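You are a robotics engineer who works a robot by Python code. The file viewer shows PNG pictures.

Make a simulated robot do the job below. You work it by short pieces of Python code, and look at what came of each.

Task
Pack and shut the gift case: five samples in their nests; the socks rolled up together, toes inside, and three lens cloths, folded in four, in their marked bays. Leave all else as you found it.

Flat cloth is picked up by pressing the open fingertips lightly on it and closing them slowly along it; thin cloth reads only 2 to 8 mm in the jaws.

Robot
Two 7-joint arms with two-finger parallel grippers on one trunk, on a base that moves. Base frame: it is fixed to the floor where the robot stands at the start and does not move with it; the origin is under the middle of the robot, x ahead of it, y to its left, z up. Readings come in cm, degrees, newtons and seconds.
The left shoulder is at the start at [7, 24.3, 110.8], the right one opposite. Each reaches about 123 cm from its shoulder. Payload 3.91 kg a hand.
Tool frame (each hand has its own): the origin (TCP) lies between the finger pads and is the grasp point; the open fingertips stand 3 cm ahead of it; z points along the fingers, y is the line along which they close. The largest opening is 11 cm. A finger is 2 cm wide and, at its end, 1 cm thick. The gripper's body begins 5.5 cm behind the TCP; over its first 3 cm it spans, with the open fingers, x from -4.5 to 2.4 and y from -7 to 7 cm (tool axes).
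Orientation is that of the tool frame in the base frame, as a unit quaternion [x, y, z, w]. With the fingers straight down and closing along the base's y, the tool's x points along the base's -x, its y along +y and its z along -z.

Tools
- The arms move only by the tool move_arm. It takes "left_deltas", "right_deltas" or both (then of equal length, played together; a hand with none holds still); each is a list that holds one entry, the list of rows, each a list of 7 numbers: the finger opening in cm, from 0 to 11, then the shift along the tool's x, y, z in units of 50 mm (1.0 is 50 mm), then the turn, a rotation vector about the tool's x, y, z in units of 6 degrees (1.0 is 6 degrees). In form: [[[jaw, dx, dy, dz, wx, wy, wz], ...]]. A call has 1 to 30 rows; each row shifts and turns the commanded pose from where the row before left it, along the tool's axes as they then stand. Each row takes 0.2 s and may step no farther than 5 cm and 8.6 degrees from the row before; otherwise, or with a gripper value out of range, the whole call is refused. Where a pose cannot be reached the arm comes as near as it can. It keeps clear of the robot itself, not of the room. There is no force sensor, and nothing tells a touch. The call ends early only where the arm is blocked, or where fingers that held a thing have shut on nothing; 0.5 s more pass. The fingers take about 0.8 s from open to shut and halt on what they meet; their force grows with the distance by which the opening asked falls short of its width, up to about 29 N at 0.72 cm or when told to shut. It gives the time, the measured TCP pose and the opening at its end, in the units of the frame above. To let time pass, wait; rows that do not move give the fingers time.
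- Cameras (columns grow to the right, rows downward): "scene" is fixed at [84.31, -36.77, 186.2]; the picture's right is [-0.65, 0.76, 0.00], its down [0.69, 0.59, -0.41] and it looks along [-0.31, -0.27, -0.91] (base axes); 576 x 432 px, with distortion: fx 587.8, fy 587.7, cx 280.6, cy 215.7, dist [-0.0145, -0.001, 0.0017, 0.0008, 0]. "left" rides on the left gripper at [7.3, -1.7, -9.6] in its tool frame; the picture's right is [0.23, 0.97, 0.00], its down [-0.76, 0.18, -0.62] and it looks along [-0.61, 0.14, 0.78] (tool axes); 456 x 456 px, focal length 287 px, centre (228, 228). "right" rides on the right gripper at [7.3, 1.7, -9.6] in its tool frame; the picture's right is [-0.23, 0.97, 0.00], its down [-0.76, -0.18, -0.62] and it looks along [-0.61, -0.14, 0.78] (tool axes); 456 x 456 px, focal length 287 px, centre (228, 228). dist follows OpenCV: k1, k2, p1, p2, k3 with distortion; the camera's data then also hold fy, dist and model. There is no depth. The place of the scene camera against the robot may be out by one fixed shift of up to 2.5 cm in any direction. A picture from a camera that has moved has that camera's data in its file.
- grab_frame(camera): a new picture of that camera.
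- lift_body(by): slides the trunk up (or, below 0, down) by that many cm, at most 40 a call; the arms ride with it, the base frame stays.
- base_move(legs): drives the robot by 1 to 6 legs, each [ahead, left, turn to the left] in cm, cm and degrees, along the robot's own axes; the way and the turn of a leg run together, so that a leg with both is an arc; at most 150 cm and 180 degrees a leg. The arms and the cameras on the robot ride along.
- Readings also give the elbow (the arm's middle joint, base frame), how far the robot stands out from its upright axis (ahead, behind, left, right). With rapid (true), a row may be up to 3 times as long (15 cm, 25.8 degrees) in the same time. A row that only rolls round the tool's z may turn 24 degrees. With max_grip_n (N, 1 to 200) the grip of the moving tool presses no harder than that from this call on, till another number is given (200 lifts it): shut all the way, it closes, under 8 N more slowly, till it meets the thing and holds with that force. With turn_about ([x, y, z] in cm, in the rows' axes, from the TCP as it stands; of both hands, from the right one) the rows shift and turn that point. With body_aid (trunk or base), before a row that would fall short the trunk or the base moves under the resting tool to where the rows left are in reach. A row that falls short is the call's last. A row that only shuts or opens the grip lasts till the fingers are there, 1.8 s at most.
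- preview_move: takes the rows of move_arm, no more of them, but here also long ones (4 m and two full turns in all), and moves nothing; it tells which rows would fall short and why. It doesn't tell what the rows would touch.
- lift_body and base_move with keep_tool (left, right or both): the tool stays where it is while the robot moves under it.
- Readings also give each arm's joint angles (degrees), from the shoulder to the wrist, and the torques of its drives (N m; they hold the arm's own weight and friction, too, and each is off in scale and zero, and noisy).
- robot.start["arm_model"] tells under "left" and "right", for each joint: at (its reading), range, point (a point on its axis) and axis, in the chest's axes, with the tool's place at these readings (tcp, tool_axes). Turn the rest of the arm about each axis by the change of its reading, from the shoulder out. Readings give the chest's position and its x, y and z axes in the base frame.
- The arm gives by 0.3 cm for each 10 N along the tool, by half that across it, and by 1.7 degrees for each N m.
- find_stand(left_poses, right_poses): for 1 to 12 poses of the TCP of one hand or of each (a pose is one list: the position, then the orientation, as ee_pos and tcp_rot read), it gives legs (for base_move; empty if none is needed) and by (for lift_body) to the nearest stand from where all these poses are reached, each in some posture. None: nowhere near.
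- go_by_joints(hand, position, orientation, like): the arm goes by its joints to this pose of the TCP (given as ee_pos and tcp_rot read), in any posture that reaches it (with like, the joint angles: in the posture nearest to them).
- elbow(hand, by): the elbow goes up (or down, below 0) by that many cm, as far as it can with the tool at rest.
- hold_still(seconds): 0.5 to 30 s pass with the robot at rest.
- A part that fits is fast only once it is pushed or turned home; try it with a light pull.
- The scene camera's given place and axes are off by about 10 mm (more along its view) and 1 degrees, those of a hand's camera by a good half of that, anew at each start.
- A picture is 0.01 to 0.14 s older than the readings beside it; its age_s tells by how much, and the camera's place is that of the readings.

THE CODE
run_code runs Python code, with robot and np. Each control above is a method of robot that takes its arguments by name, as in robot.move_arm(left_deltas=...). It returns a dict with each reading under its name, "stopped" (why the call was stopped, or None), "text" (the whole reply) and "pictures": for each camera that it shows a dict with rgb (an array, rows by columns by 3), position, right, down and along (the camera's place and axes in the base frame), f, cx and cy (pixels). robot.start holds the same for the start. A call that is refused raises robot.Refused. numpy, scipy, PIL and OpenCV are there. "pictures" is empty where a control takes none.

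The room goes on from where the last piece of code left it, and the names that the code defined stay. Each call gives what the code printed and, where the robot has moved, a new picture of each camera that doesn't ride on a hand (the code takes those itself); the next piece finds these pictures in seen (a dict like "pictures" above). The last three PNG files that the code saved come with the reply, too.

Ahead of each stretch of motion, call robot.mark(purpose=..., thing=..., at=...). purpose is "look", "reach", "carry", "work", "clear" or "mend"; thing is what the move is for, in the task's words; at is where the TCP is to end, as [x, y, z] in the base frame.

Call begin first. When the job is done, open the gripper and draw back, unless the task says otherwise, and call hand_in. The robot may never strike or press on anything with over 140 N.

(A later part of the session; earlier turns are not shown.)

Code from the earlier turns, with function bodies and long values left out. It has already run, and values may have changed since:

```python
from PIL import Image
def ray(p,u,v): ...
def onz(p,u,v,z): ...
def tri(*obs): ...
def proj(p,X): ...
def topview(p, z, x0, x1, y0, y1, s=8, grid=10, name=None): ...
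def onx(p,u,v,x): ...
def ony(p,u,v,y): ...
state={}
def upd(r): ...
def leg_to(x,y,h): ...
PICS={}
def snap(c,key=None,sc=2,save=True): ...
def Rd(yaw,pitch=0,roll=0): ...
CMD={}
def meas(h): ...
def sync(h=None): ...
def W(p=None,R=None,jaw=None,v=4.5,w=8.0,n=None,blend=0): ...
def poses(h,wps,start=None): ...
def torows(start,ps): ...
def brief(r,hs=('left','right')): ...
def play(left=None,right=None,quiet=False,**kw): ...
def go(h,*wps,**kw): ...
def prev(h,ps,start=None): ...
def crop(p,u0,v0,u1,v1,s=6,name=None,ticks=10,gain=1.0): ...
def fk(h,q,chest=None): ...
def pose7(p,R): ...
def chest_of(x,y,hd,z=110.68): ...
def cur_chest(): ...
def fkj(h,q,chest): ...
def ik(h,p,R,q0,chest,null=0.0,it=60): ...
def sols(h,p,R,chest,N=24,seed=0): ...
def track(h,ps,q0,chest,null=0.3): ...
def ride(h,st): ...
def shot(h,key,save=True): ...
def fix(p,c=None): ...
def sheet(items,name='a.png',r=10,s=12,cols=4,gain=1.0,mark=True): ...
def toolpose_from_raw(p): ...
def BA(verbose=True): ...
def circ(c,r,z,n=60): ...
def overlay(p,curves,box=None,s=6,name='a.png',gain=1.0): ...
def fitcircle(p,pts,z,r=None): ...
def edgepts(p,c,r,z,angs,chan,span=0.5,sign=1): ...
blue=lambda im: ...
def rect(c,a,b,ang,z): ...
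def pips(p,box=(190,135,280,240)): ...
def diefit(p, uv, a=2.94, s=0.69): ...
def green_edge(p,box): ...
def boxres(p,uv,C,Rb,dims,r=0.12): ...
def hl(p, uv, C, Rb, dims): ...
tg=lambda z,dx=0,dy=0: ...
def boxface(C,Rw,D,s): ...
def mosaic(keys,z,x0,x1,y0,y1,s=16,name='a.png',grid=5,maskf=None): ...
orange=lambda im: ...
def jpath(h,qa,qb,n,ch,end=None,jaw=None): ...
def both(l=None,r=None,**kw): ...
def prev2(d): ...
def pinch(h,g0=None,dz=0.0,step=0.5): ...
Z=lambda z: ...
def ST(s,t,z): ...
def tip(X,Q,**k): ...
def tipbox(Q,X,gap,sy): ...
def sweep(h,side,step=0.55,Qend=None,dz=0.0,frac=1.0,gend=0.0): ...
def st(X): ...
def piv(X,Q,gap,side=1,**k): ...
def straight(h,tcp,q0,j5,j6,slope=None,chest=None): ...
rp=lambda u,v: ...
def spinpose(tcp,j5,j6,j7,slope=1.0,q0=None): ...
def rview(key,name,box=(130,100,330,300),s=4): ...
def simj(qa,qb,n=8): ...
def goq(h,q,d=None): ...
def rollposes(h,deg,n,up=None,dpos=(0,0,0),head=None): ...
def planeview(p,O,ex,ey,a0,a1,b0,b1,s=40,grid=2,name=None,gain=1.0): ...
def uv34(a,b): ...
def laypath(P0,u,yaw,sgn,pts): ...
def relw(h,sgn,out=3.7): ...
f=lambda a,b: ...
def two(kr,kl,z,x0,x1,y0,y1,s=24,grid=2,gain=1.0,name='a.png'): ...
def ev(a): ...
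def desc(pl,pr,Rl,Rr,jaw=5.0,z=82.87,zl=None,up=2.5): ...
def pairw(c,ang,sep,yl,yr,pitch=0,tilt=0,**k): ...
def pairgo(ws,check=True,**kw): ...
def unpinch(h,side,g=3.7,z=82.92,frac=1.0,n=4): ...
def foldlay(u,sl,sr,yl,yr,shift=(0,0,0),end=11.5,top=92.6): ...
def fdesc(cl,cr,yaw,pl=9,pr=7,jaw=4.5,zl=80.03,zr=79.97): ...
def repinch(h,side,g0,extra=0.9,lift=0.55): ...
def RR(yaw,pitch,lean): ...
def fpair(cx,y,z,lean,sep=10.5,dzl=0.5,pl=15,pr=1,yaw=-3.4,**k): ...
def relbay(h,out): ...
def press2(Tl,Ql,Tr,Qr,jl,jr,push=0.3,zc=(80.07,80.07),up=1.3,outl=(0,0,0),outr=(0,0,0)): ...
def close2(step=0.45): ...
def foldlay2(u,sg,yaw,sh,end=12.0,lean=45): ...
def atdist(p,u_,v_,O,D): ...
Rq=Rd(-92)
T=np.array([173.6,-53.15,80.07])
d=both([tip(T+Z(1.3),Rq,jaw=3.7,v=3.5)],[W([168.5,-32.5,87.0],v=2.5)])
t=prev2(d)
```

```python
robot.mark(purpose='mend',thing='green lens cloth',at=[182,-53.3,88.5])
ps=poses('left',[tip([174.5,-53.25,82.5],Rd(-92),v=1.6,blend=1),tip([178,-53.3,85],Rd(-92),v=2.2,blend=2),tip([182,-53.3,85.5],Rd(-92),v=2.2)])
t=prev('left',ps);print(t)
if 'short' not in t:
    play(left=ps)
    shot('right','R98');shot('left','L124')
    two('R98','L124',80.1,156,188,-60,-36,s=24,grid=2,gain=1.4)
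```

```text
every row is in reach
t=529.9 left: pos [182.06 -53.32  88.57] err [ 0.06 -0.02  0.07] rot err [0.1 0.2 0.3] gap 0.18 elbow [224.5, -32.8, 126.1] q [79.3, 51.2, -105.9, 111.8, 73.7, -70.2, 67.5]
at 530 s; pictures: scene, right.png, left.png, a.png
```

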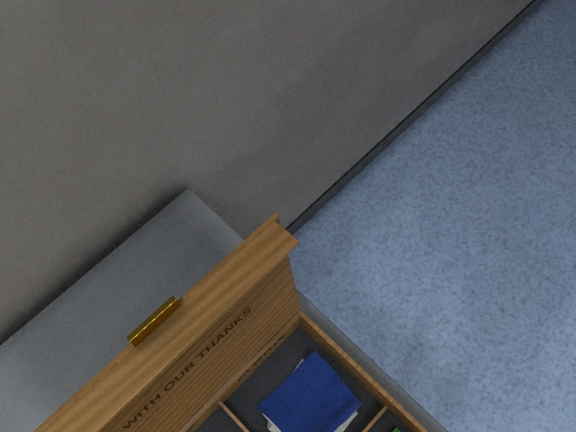

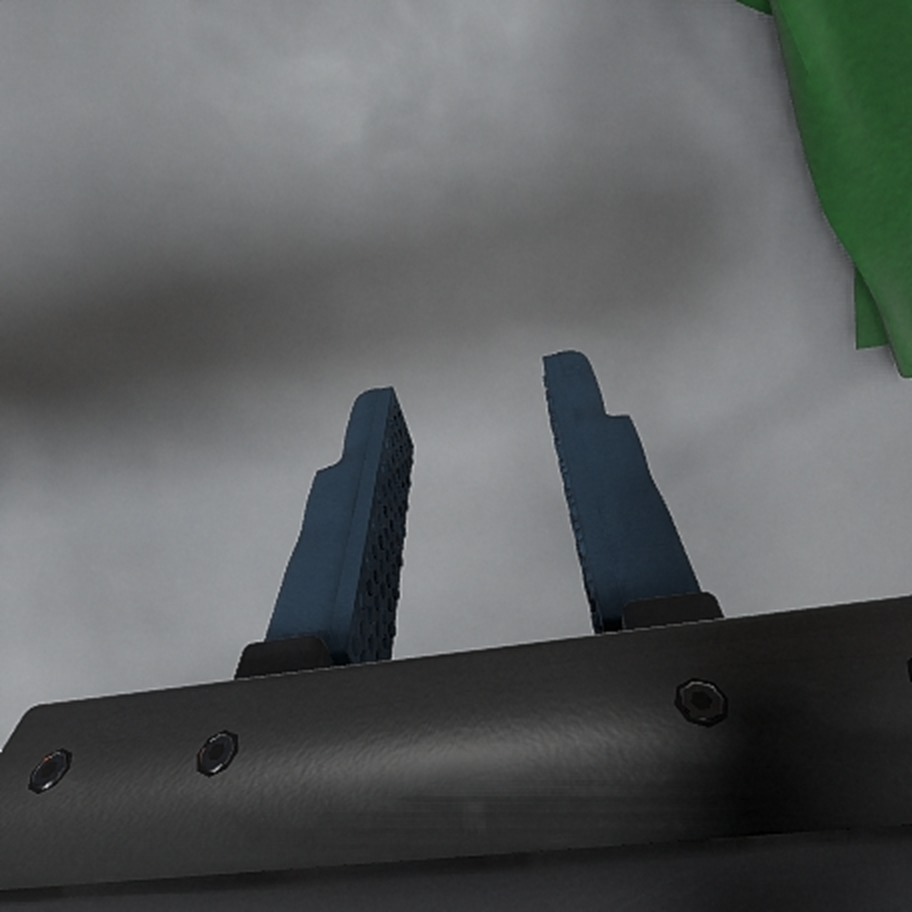

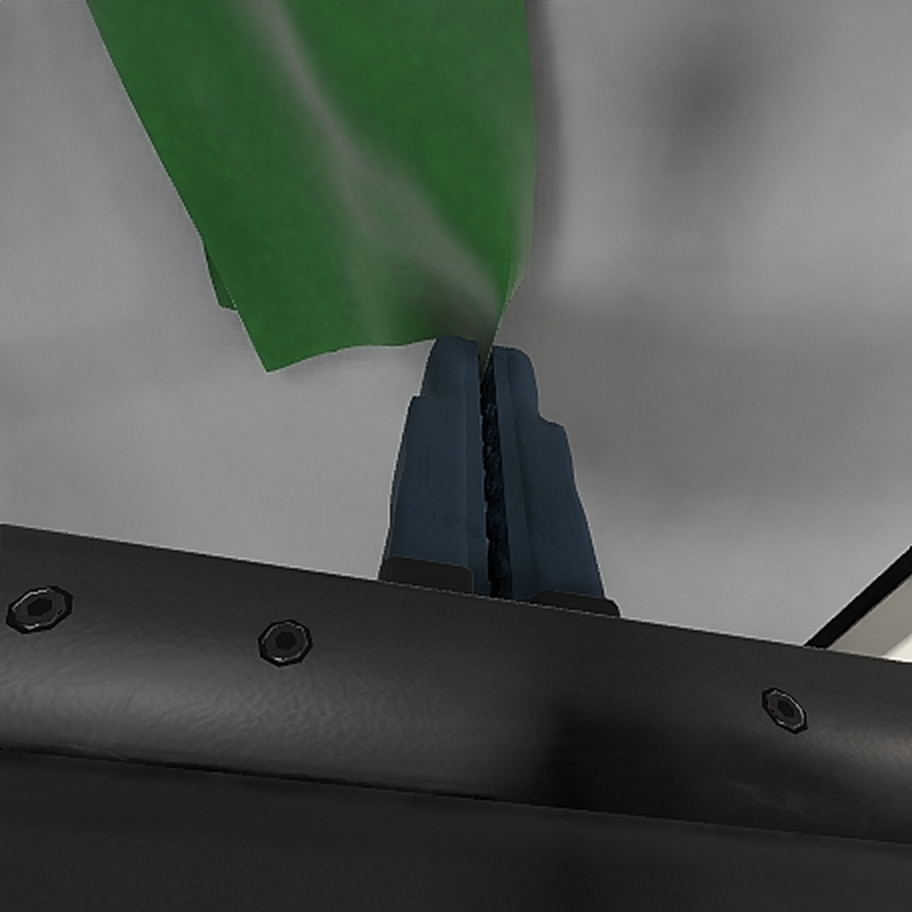

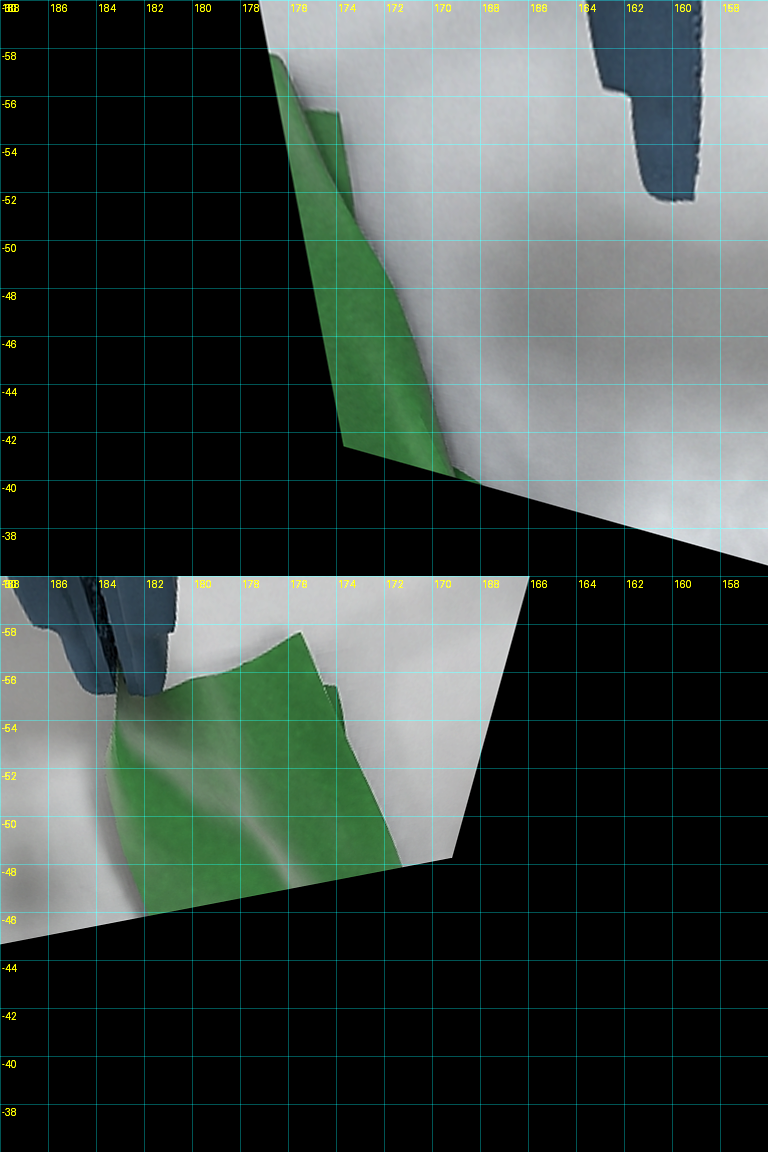

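```python
R=PICS['R98'];L=PICS['L124']
a=crop(R,400,100,456,200,s=9,gain=1.6);b=crop(L,85,100,165,200,s=9,gain=1.6)
im=Image.new('RGB',(a.size[0]+b.size[0],900));im.paste(a,(0,0));im.paste(b,(a.size[0],0));im.save('a.png')
print(tri((R,857/2,348/2),(L,219/2,306/2)), onz(R,857/2,348/2,80.1), onz(L,219/2,306/2,80.1))
print(tri((R,903/2,376/2),(L,268/2,371/2)))
```

```text
(array([173.95, -55.38,  80.02]), [0.07, 0.07]) [173.89215855 -55.22780381  80.1       ] [173.95303202 -55.41202731  80.1       ]
(array([175.78, -56.95,  80.96]), [0.09, 0.09])
at 530 s; pictures: a.png
```

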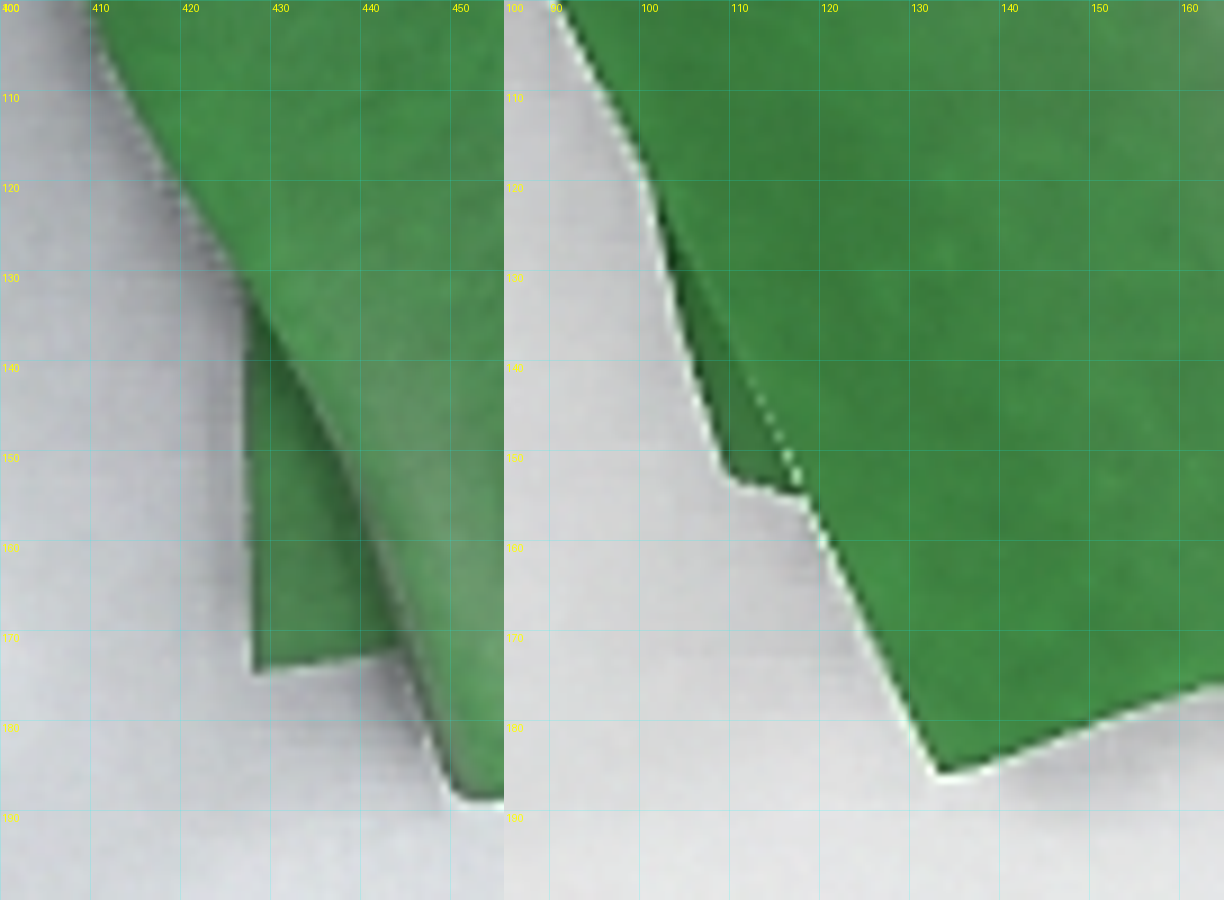

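```python
Ql=Rd(-92,0,22);print(Ql.apply([0,0,1]))
Qr=Rd(-75)
Xin=np.array([173.75,-55.05,82.3])   # inner tip edge of the +y finger
robot.mark(purpose='mend',thing='green lens cloth',at=[172,-55.5,83])
wr=[piv(Xin+[-3.5,2.0,3.0],Qr,3.5,1,v=4.2,blend=2),piv(Xin+[-0.5,0,0],Qr,3.5,1,v=2.5)]
wl=[tip([182,-53.3,85.9],Ql,w=6),tip([182,-53.3,86.0],Ql)]
d=both(wl,wr);t=prev2(d);print(t)
if 'short' not in t:
    play(**d)
    shot('right','R99');shot('left','L125')
    two('R99','L125',80.1,166,184,-60,-48,s=40,grid=1,gain=1.5)
```

```text
[-0.37437839  0.01307358 -0.92718385]
every row is in reach
t=531.8 left: pos [183.15 -53.32  88.77] err [ 0.03  0.02 -0.01] rot err [-0.2  0.   0.1] gap 0.18 elbow [229.5, -27.1, 124.4] q [73.5, 58.8, -99.8, 111.4, 85.5, -52.8, 53.2]
t=531.8 right: pos [171.64 -55.43  85.39] err [0.08 0.07 0.09] rot err [-0.2 -0.1  0.3] gap 3.59 elbow [127.6, -41.0, 125.6] q [82.6, 11.4, -112.4, 91.2, 81.0, -66.1, 63.2]
at 532 s; pictures: scene, right.png, left.png, a.png
```

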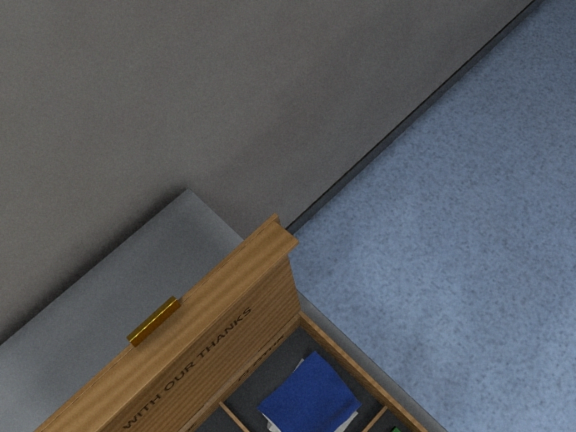

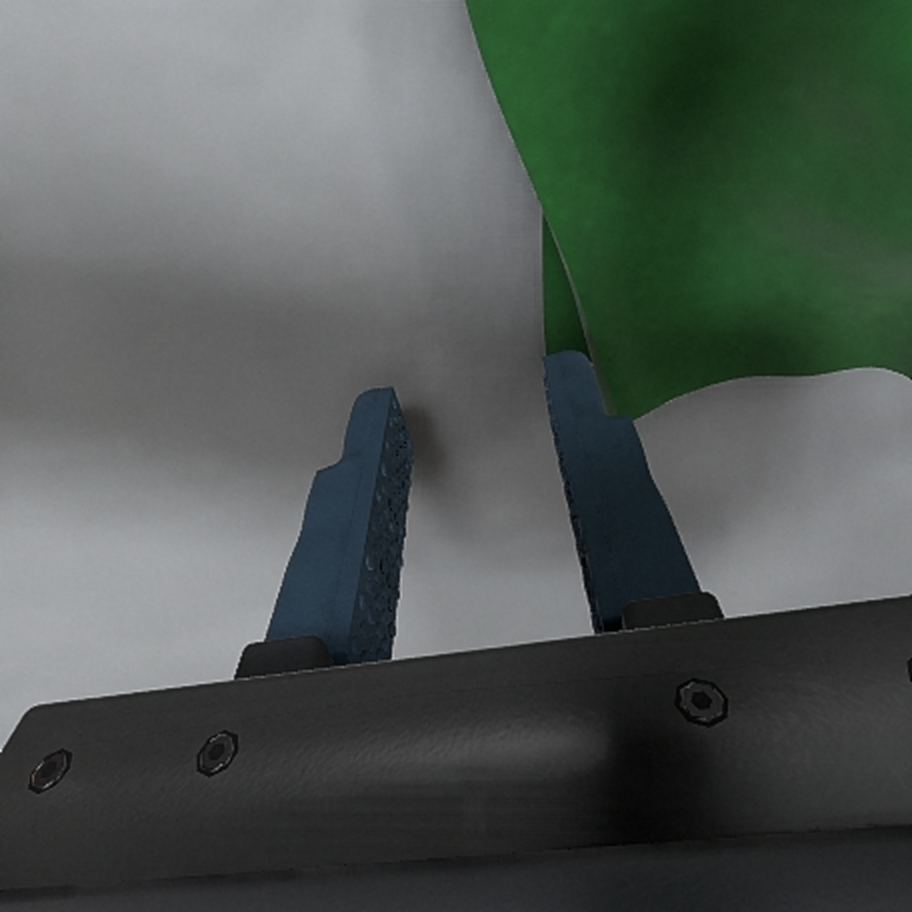

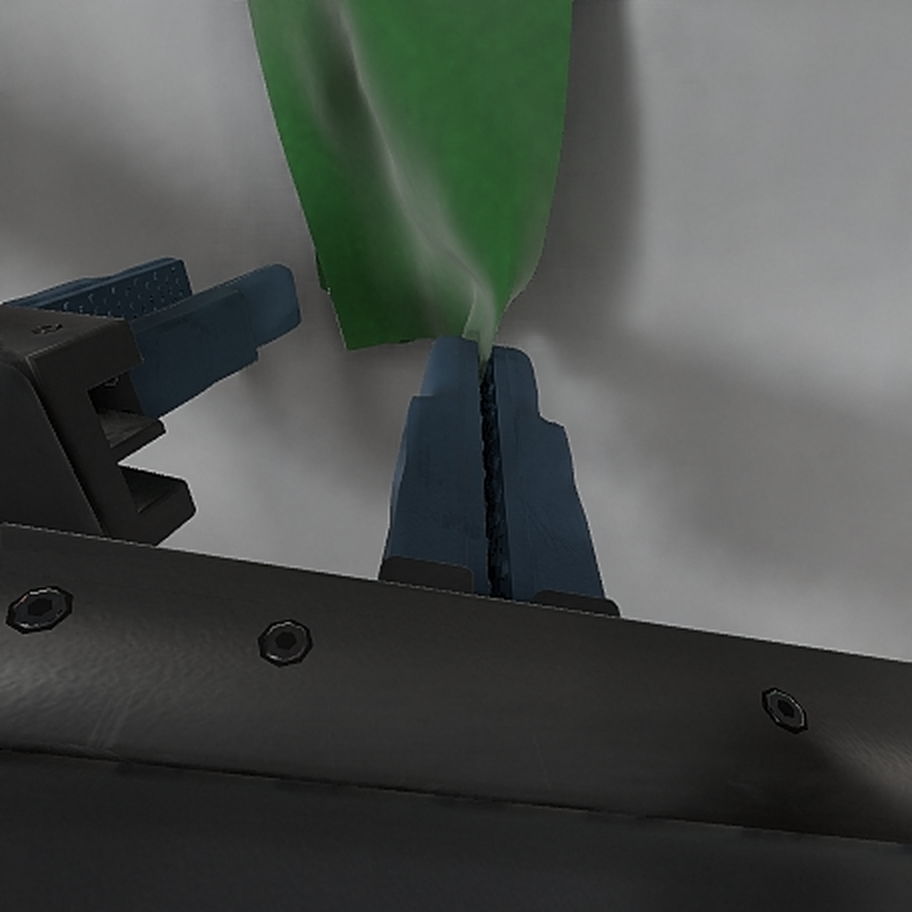

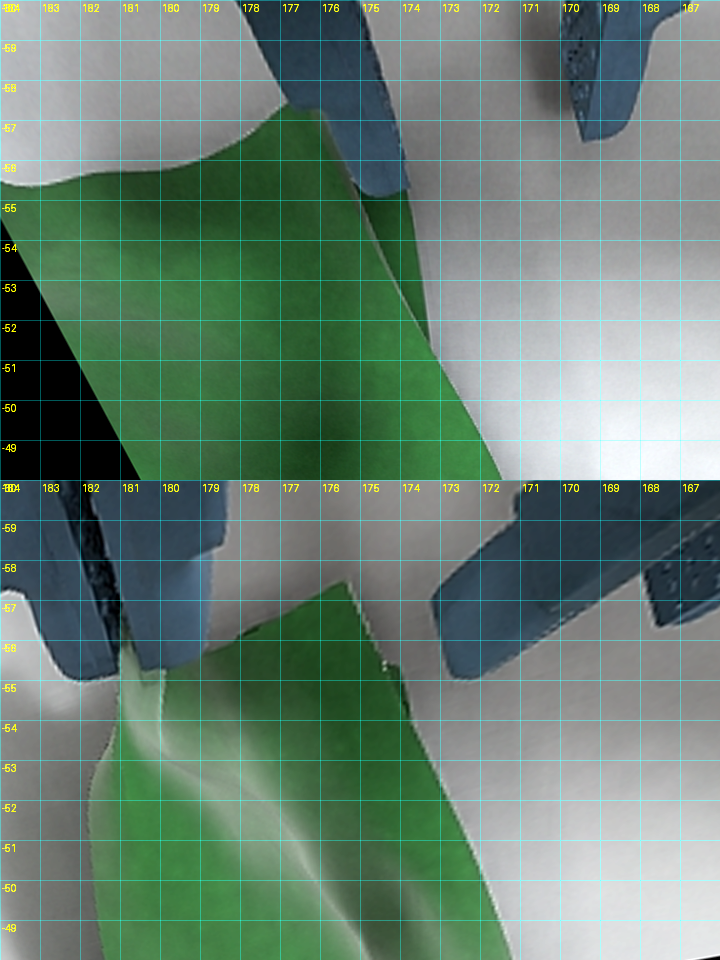

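```python
er=meas('right')[0]-CMD['right'][0]
Xin=np.array([173.68,-55.1,80.07])-er
robot.mark(purpose='mend',thing='green lens cloth',at=[172,-55.5,83])
ps=poses('right',[piv(Xin+[-0.15,0,0.6],Qr,3.5,1,n=1),piv(Xin-Z(0.3),Qr,3.5,1,n=2)])
t=prev('right',ps)
if 'short' not in t:
    play(right=ps)
    robot.mark(purpose='mend',thing='green lens cloth',at=[191.5,-54.5,92.5])
    ps=poses('left',[tip([185,-53.8,89.5],Rd(-92,0,16),v=2.5,blend=2),tip([191.3,-54.6,89.5],Rd(-92,0,8),v=2.2)])
    t=prev('left',ps);print(t)
    if 'short' not in t:
        play(left=ps)
        shot('right','R100');shot('left','L126')
        two('R100','L126',80.1,166,194,-60,-42,s=30,grid=2,gain=1.5)
```

```text
t=532.7 right: pos [171.91 -55.61  83.01] err [0.   0.02 0.33] rot err [-0.3 -0.   0.3] gap 3.56 elbow [128.3, -40.8, 123.8] q [80.7, 10.7, -112.7, 89.1, 79.9, -65.2, 62.5]
every row is in reach
t=534.3 left: pos [191.78 -54.59  92.47] err [ 0.06  0.02 -0.  ] rot err [0.2 0.3 0.1] gap 0.18 elbow [231.8, -25.0, 128.4] q [80.0, 62.8, -102.7, 111.9, 82.0, -65.2, 53.2]
at 534 s; pictures: scene, right.png, left.png, a.png
```

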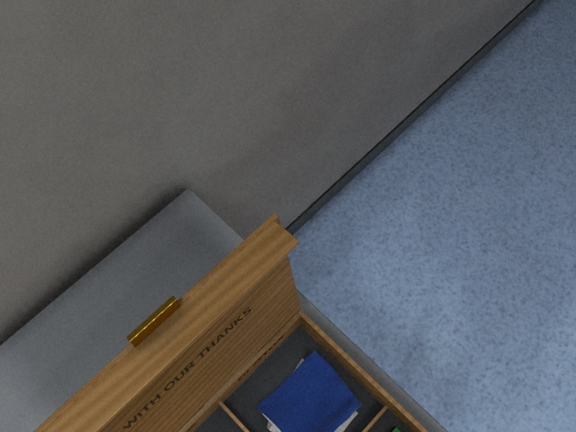

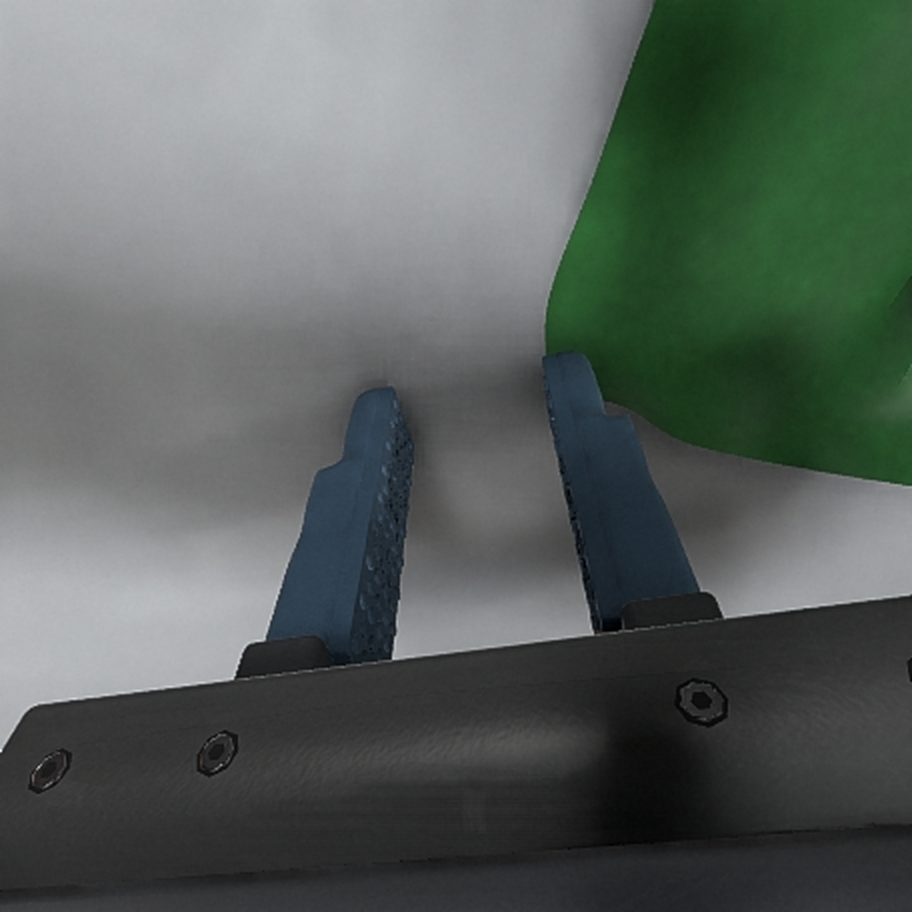

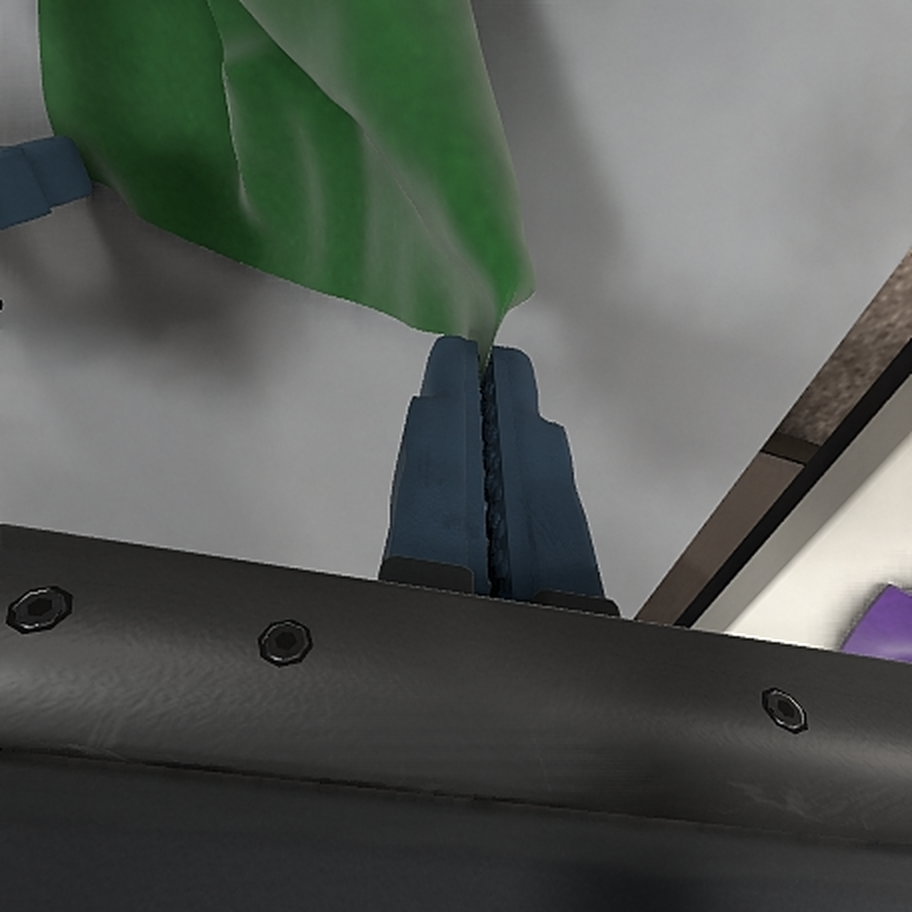

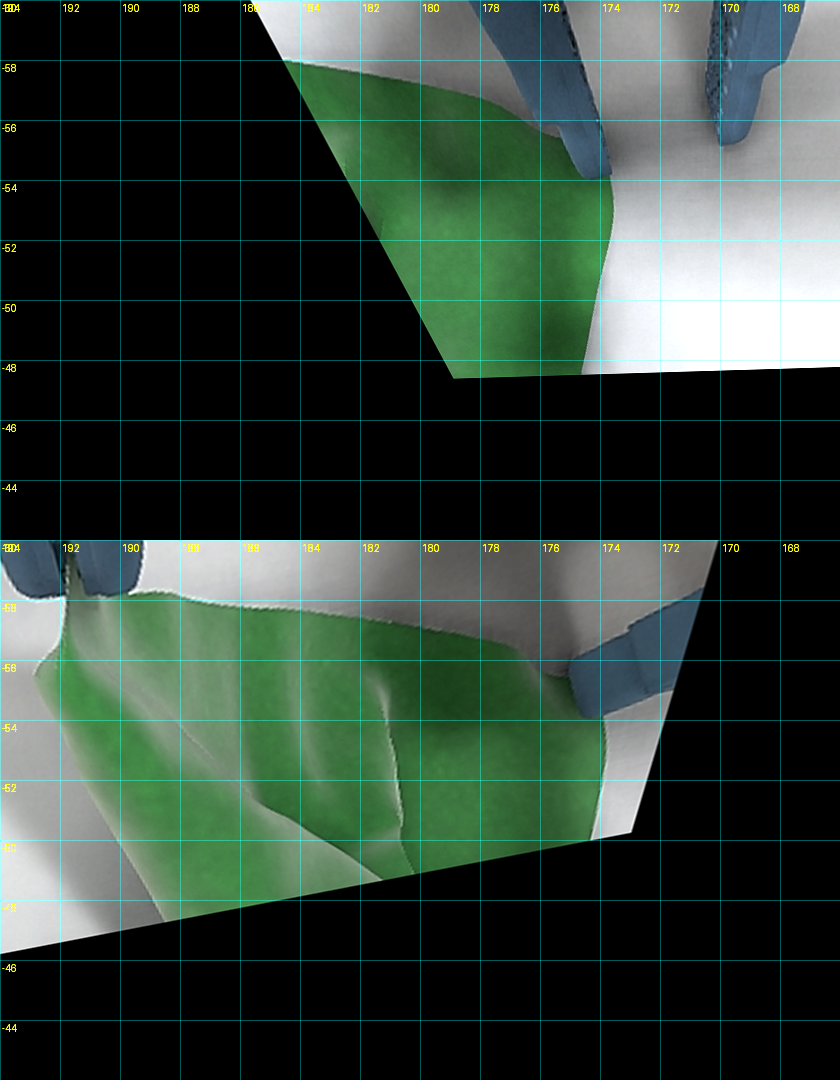

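```python
robot.mark(purpose='mend',thing='green lens cloth',at=[176,-54,84.5])
pl=poses('left',[tip([192.6,-55,85],Rd(-92,0,5),v=2.4,blend=2),tip([192.6,-55,81.5],Rd(-92,0,3),v=2.0)])
p0,q0,j0=CMD['right']
pr=[(p0+Z(0.012*(k%2)),q0,j0) for k in range(len(pl))]
Qr=Rd(-88)
pr+=poses('right',[W(p0+Z(1.8),n=1,blend=.5),tip([175.6,-53.4,82.6],Qr,jaw=3.3,n=3)])
d=dict(left=pl,right=pr);t=prev2(d);print(t)
if 'short' not in t:
    play(**d)
    shot('right','R101');shot('left','L127')
    two('R101','L127',80.1,168,196,-60,-44,s=30,grid=2,gain=1.5)
```

```text
every row is in reach
t=536.5 left: pos [192.79 -54.97  84.5 ] err [0.03 0.04 0.  ] rot err [0.  0.  0.2] gap 0.18 elbow [229.9, -27.0, 125.7] q [76.4, 59.4, -106.2, 107.5, 75.2, -63.3, 55.2]
t=536.5 right: pos [175.67 -53.4   85.65] err [0.07 0.   0.05] rot err [ 0.2 -0.1 -0.1] gap 3.29 elbow [130.6, -41.5, 124.9] q [81.9, 8.2, -111.5, 91.3, 80.1, -67.7, 79.2]
at 536 s; pictures: scene, right.png, left.png, a.png
```

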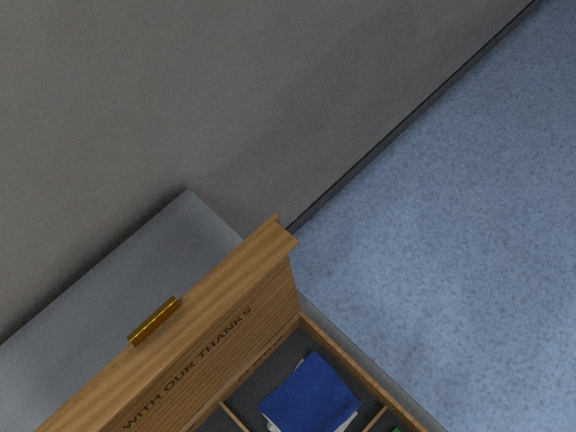

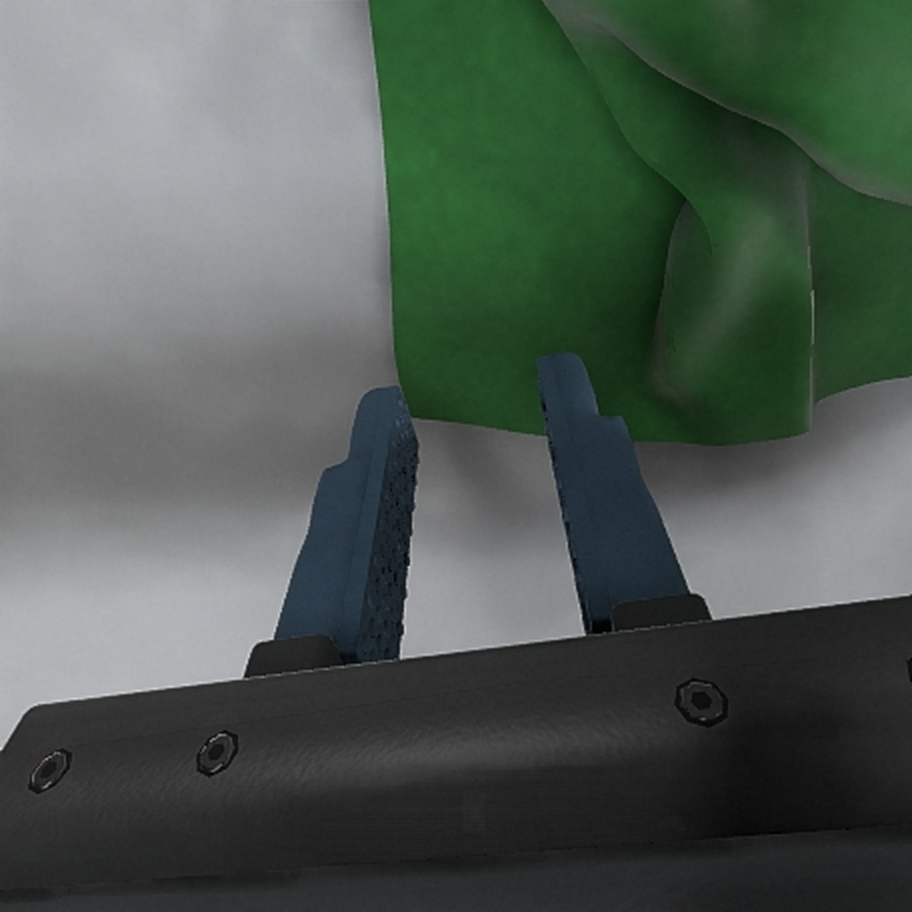

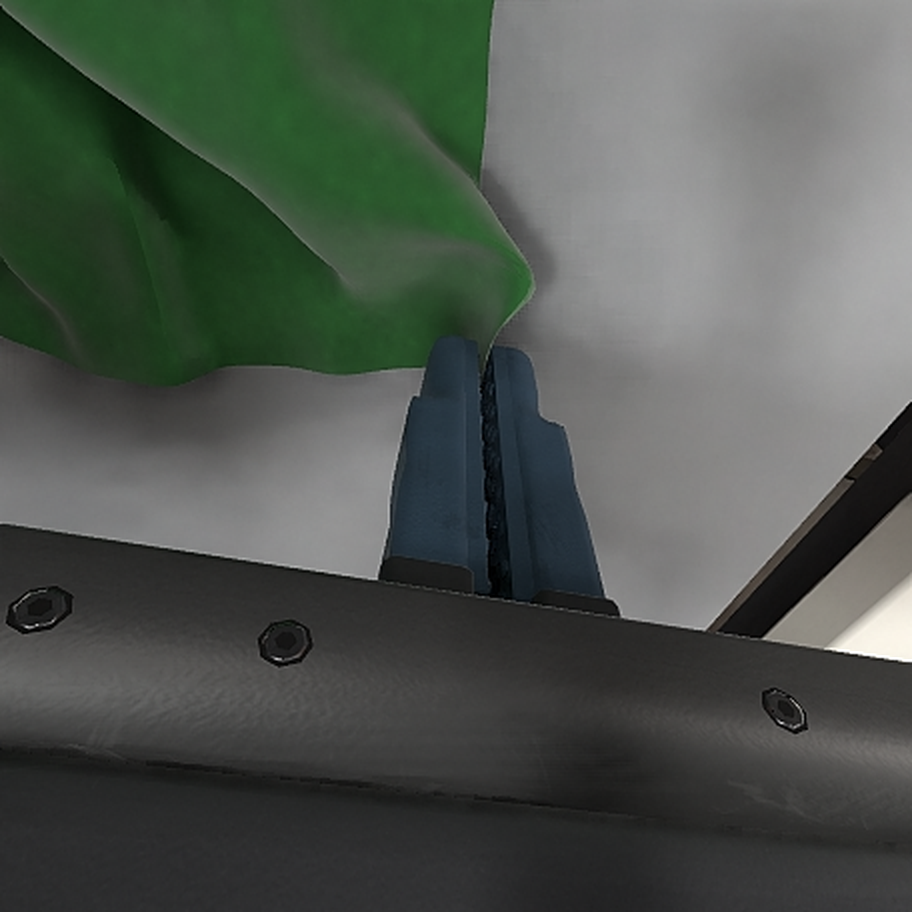

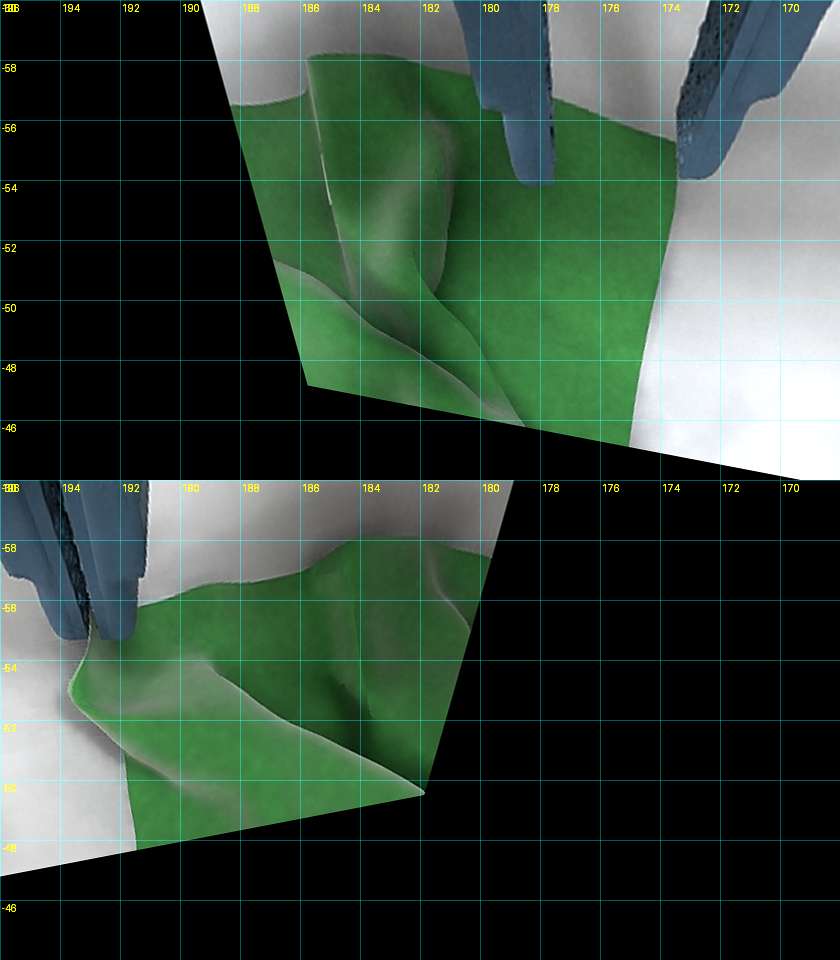

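```python
robot.mark(purpose='mend',thing='green lens cloth',at=[175.6,-54.6,83])
er=meas('right')[0]-CMD['right'][0]
Qr=Rd(-95);T=np.array([175.65,-54.6,80.07])-er
ps=poses('right',[tip(T+Z(1.2),Qr,n=1),tip(T-Z(0.28),Qr,n=2)])
t=prev('right',ps);print(t)
if 'short' not in t:
    play(right=ps)
    p,q,j=CMD['right']
    n=5
    ps=[(p+Z(0.012*(k%2)),q,j+(1.3-j)*k/n) for k in range(1,n+1)]+[(p,q,0.0),(p+Z(0.012),q,0.0),(p,q,0.0)]
    play(right=ps)
    shot('right','R102');shot('left','L128',False)
```

```text
every row is in reach
t=537.4 right: pos [175.61 -54.6   83.02] err [0.03 0.   0.28] rot err [-0.  -0.3  0.2] gap 3.29 elbow [131.3, -41.3, 123.1] q [80.0, 7.5, -112.0, 88.0, 79.3, -66.4, 84.6]
t=544.3 right: pos [175.65 -54.63  83.02] err [ 0.07 -0.03  0.28] rot err [-0.2 -0.2 -0.1] gap 0.25 elbow [131.2, -41.3, 123.1] q [80.0, 7.5, -111.9, 87.9, 79.3, -66.4, 84.2]
at 544 s; pictures: scene, right.png
```

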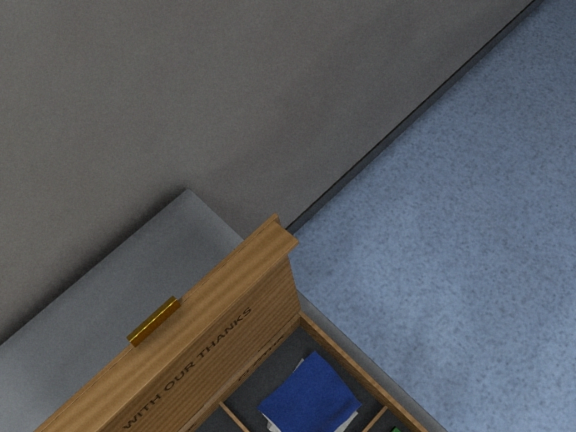

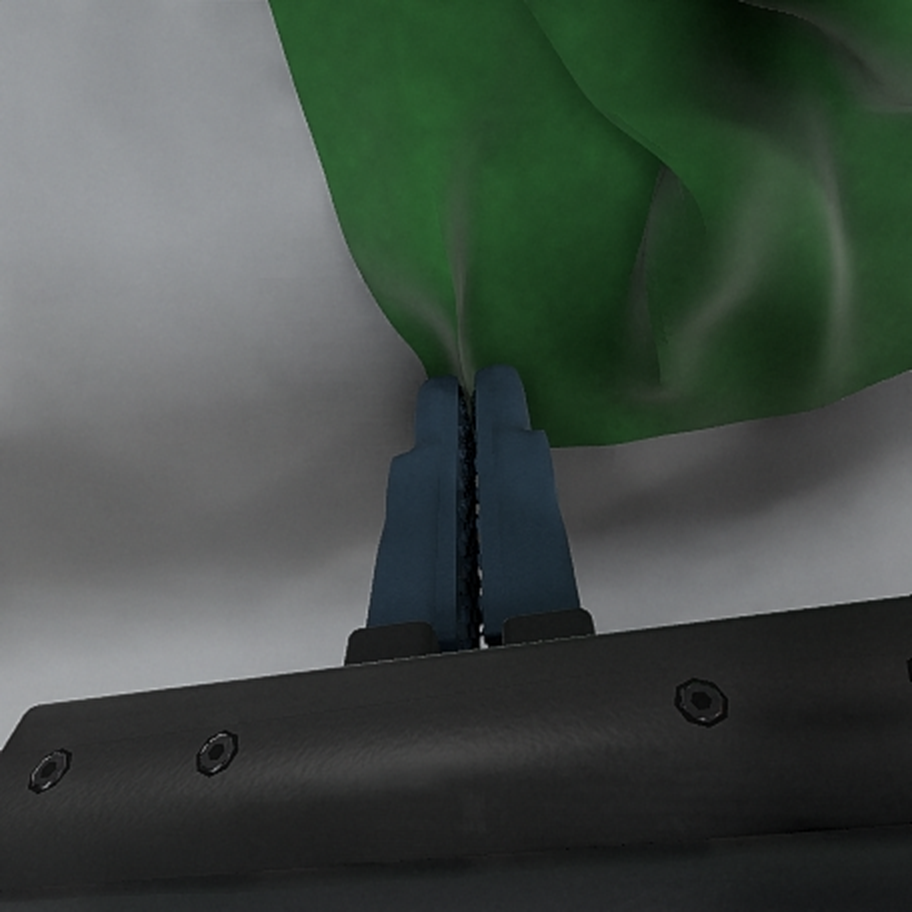

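```python
robot.mark(purpose='mend',thing='green lens cloth',at=[167,-32,110])
ws=[pairw([184.0,-54.7,83.5],-1.5,16.9,-92,-94,0,2,v=1.8,blend=1.5),
    pairw([180,-49,95],-2.5,16.9,-93,-93,0,6,v=3.2,blend=4),
    pairw([172,-39,105.5],-3.4,16.9,-93.4,-93.4,0,7,v=3.5,blend=4),
    pairw([167,-32,107],-3.4,16.9,-93.4,-93.4,0,7,v=2.5)]
r=pairgo(ws)
if r is not None:
    shot('right','R103');shot('left','L129')
```

```text
t=548.4 left: pos [175.77 -32.46 109.93] err [-0.03  0.06 -0.05] rot err [-0.1  0.  -0.1] gap 0.18 elbow [227.9, -30.2, 133.4] q [90.3, 56.5, -97.3, 143.7, 83.9, -78.8, 89.4]
t=548.4 right: pos [158.13 -31.4  110.02] err [-0.07  0.08  0.04] rot err [ 0.2 -0.1 -0.1] gap 0.23 elbow [106.7, -31.4, 138.7] q [97.3, 36.2, -103.5, 137.8, 85.4, -72.8, 99.5]
at 549 s; pictures: scene, right.png, left.png
```

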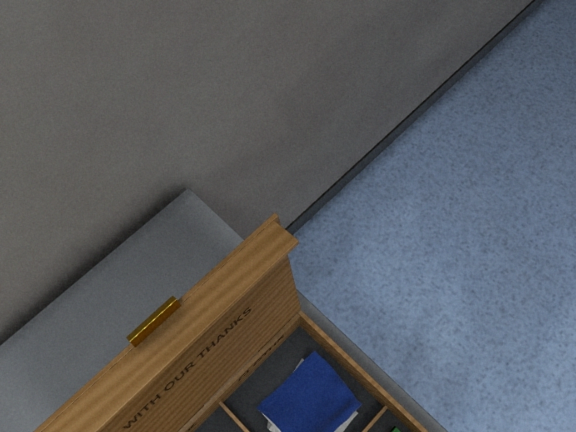

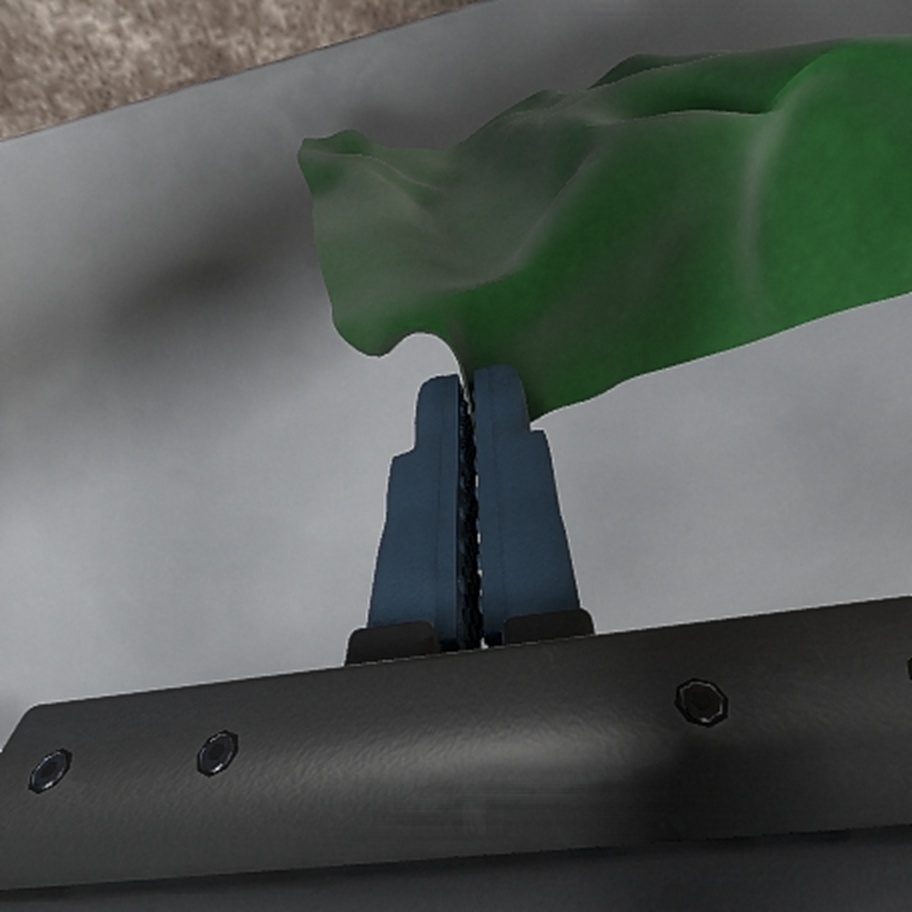

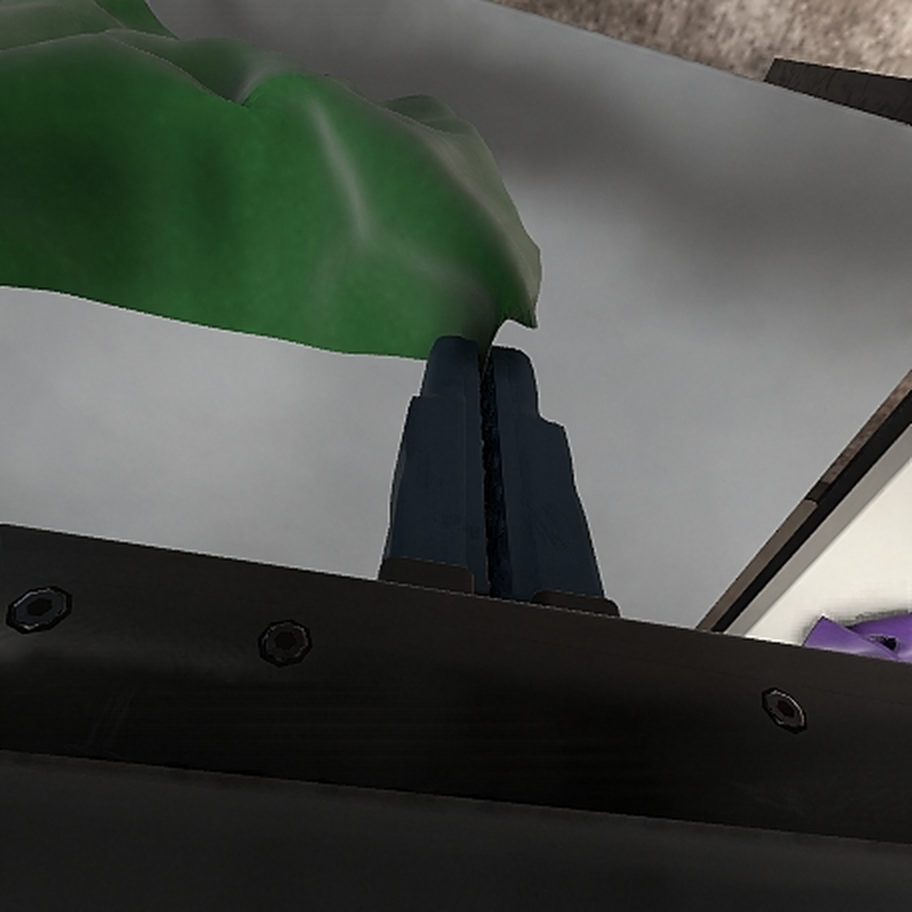

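```python
robot.mark(purpose='mend',thing='green lens cloth',at=[165.5,-57,83.5])
ws=[pairw([166.8,-35.0,103],-3.4,16.9,-93.4,-93.4,0,7,v=2.5,blend=2),
    pairw([166.2,-45.0,94],-3.4,16.9,-93.4,-93.4,0,6,v=3.2,blend=4),
    pairw([165.7,-53.5,85],-3.4,16.9,-93.4,-93.4,0,3,v=3.0,blend=3),
    pairw([165.5,-56.8,80.7],-3.4,16.9,-93.4,-93.4,0,0,v=2.0)]
r=pairgo(ws)
if r is not None:
    shot('right','R104');shot('left','L130')
    two('R104','L130',80.1,150,182,-62,-42,s=26,grid=2,gain=1.4)
```

```text
t=553.3 left: pos [173.94 -57.31  83.6 ] err [ 0.   -0.01 -0.1 ] rot err [ 0.4 -0.1  0.2] gap 0.18 elbow [216.7, -38.0, 122.4] q [75.8, 40.8, -105.1, 102.2, 72.8, -68.4, 68.0]
t=553.3 right: pos [157.06 -56.37  83.77] err [-0.   -0.07  0.07] rot err [-0.1 -0.1 -0.1] gap 0.23 elbow [115.9, -36.7, 125.4] q [82.0, 24.5, -113.1, 96.3, 78.1, -64.6, 74.1]
at 553 s; pictures: scene, right.png, left.png, a.png
```

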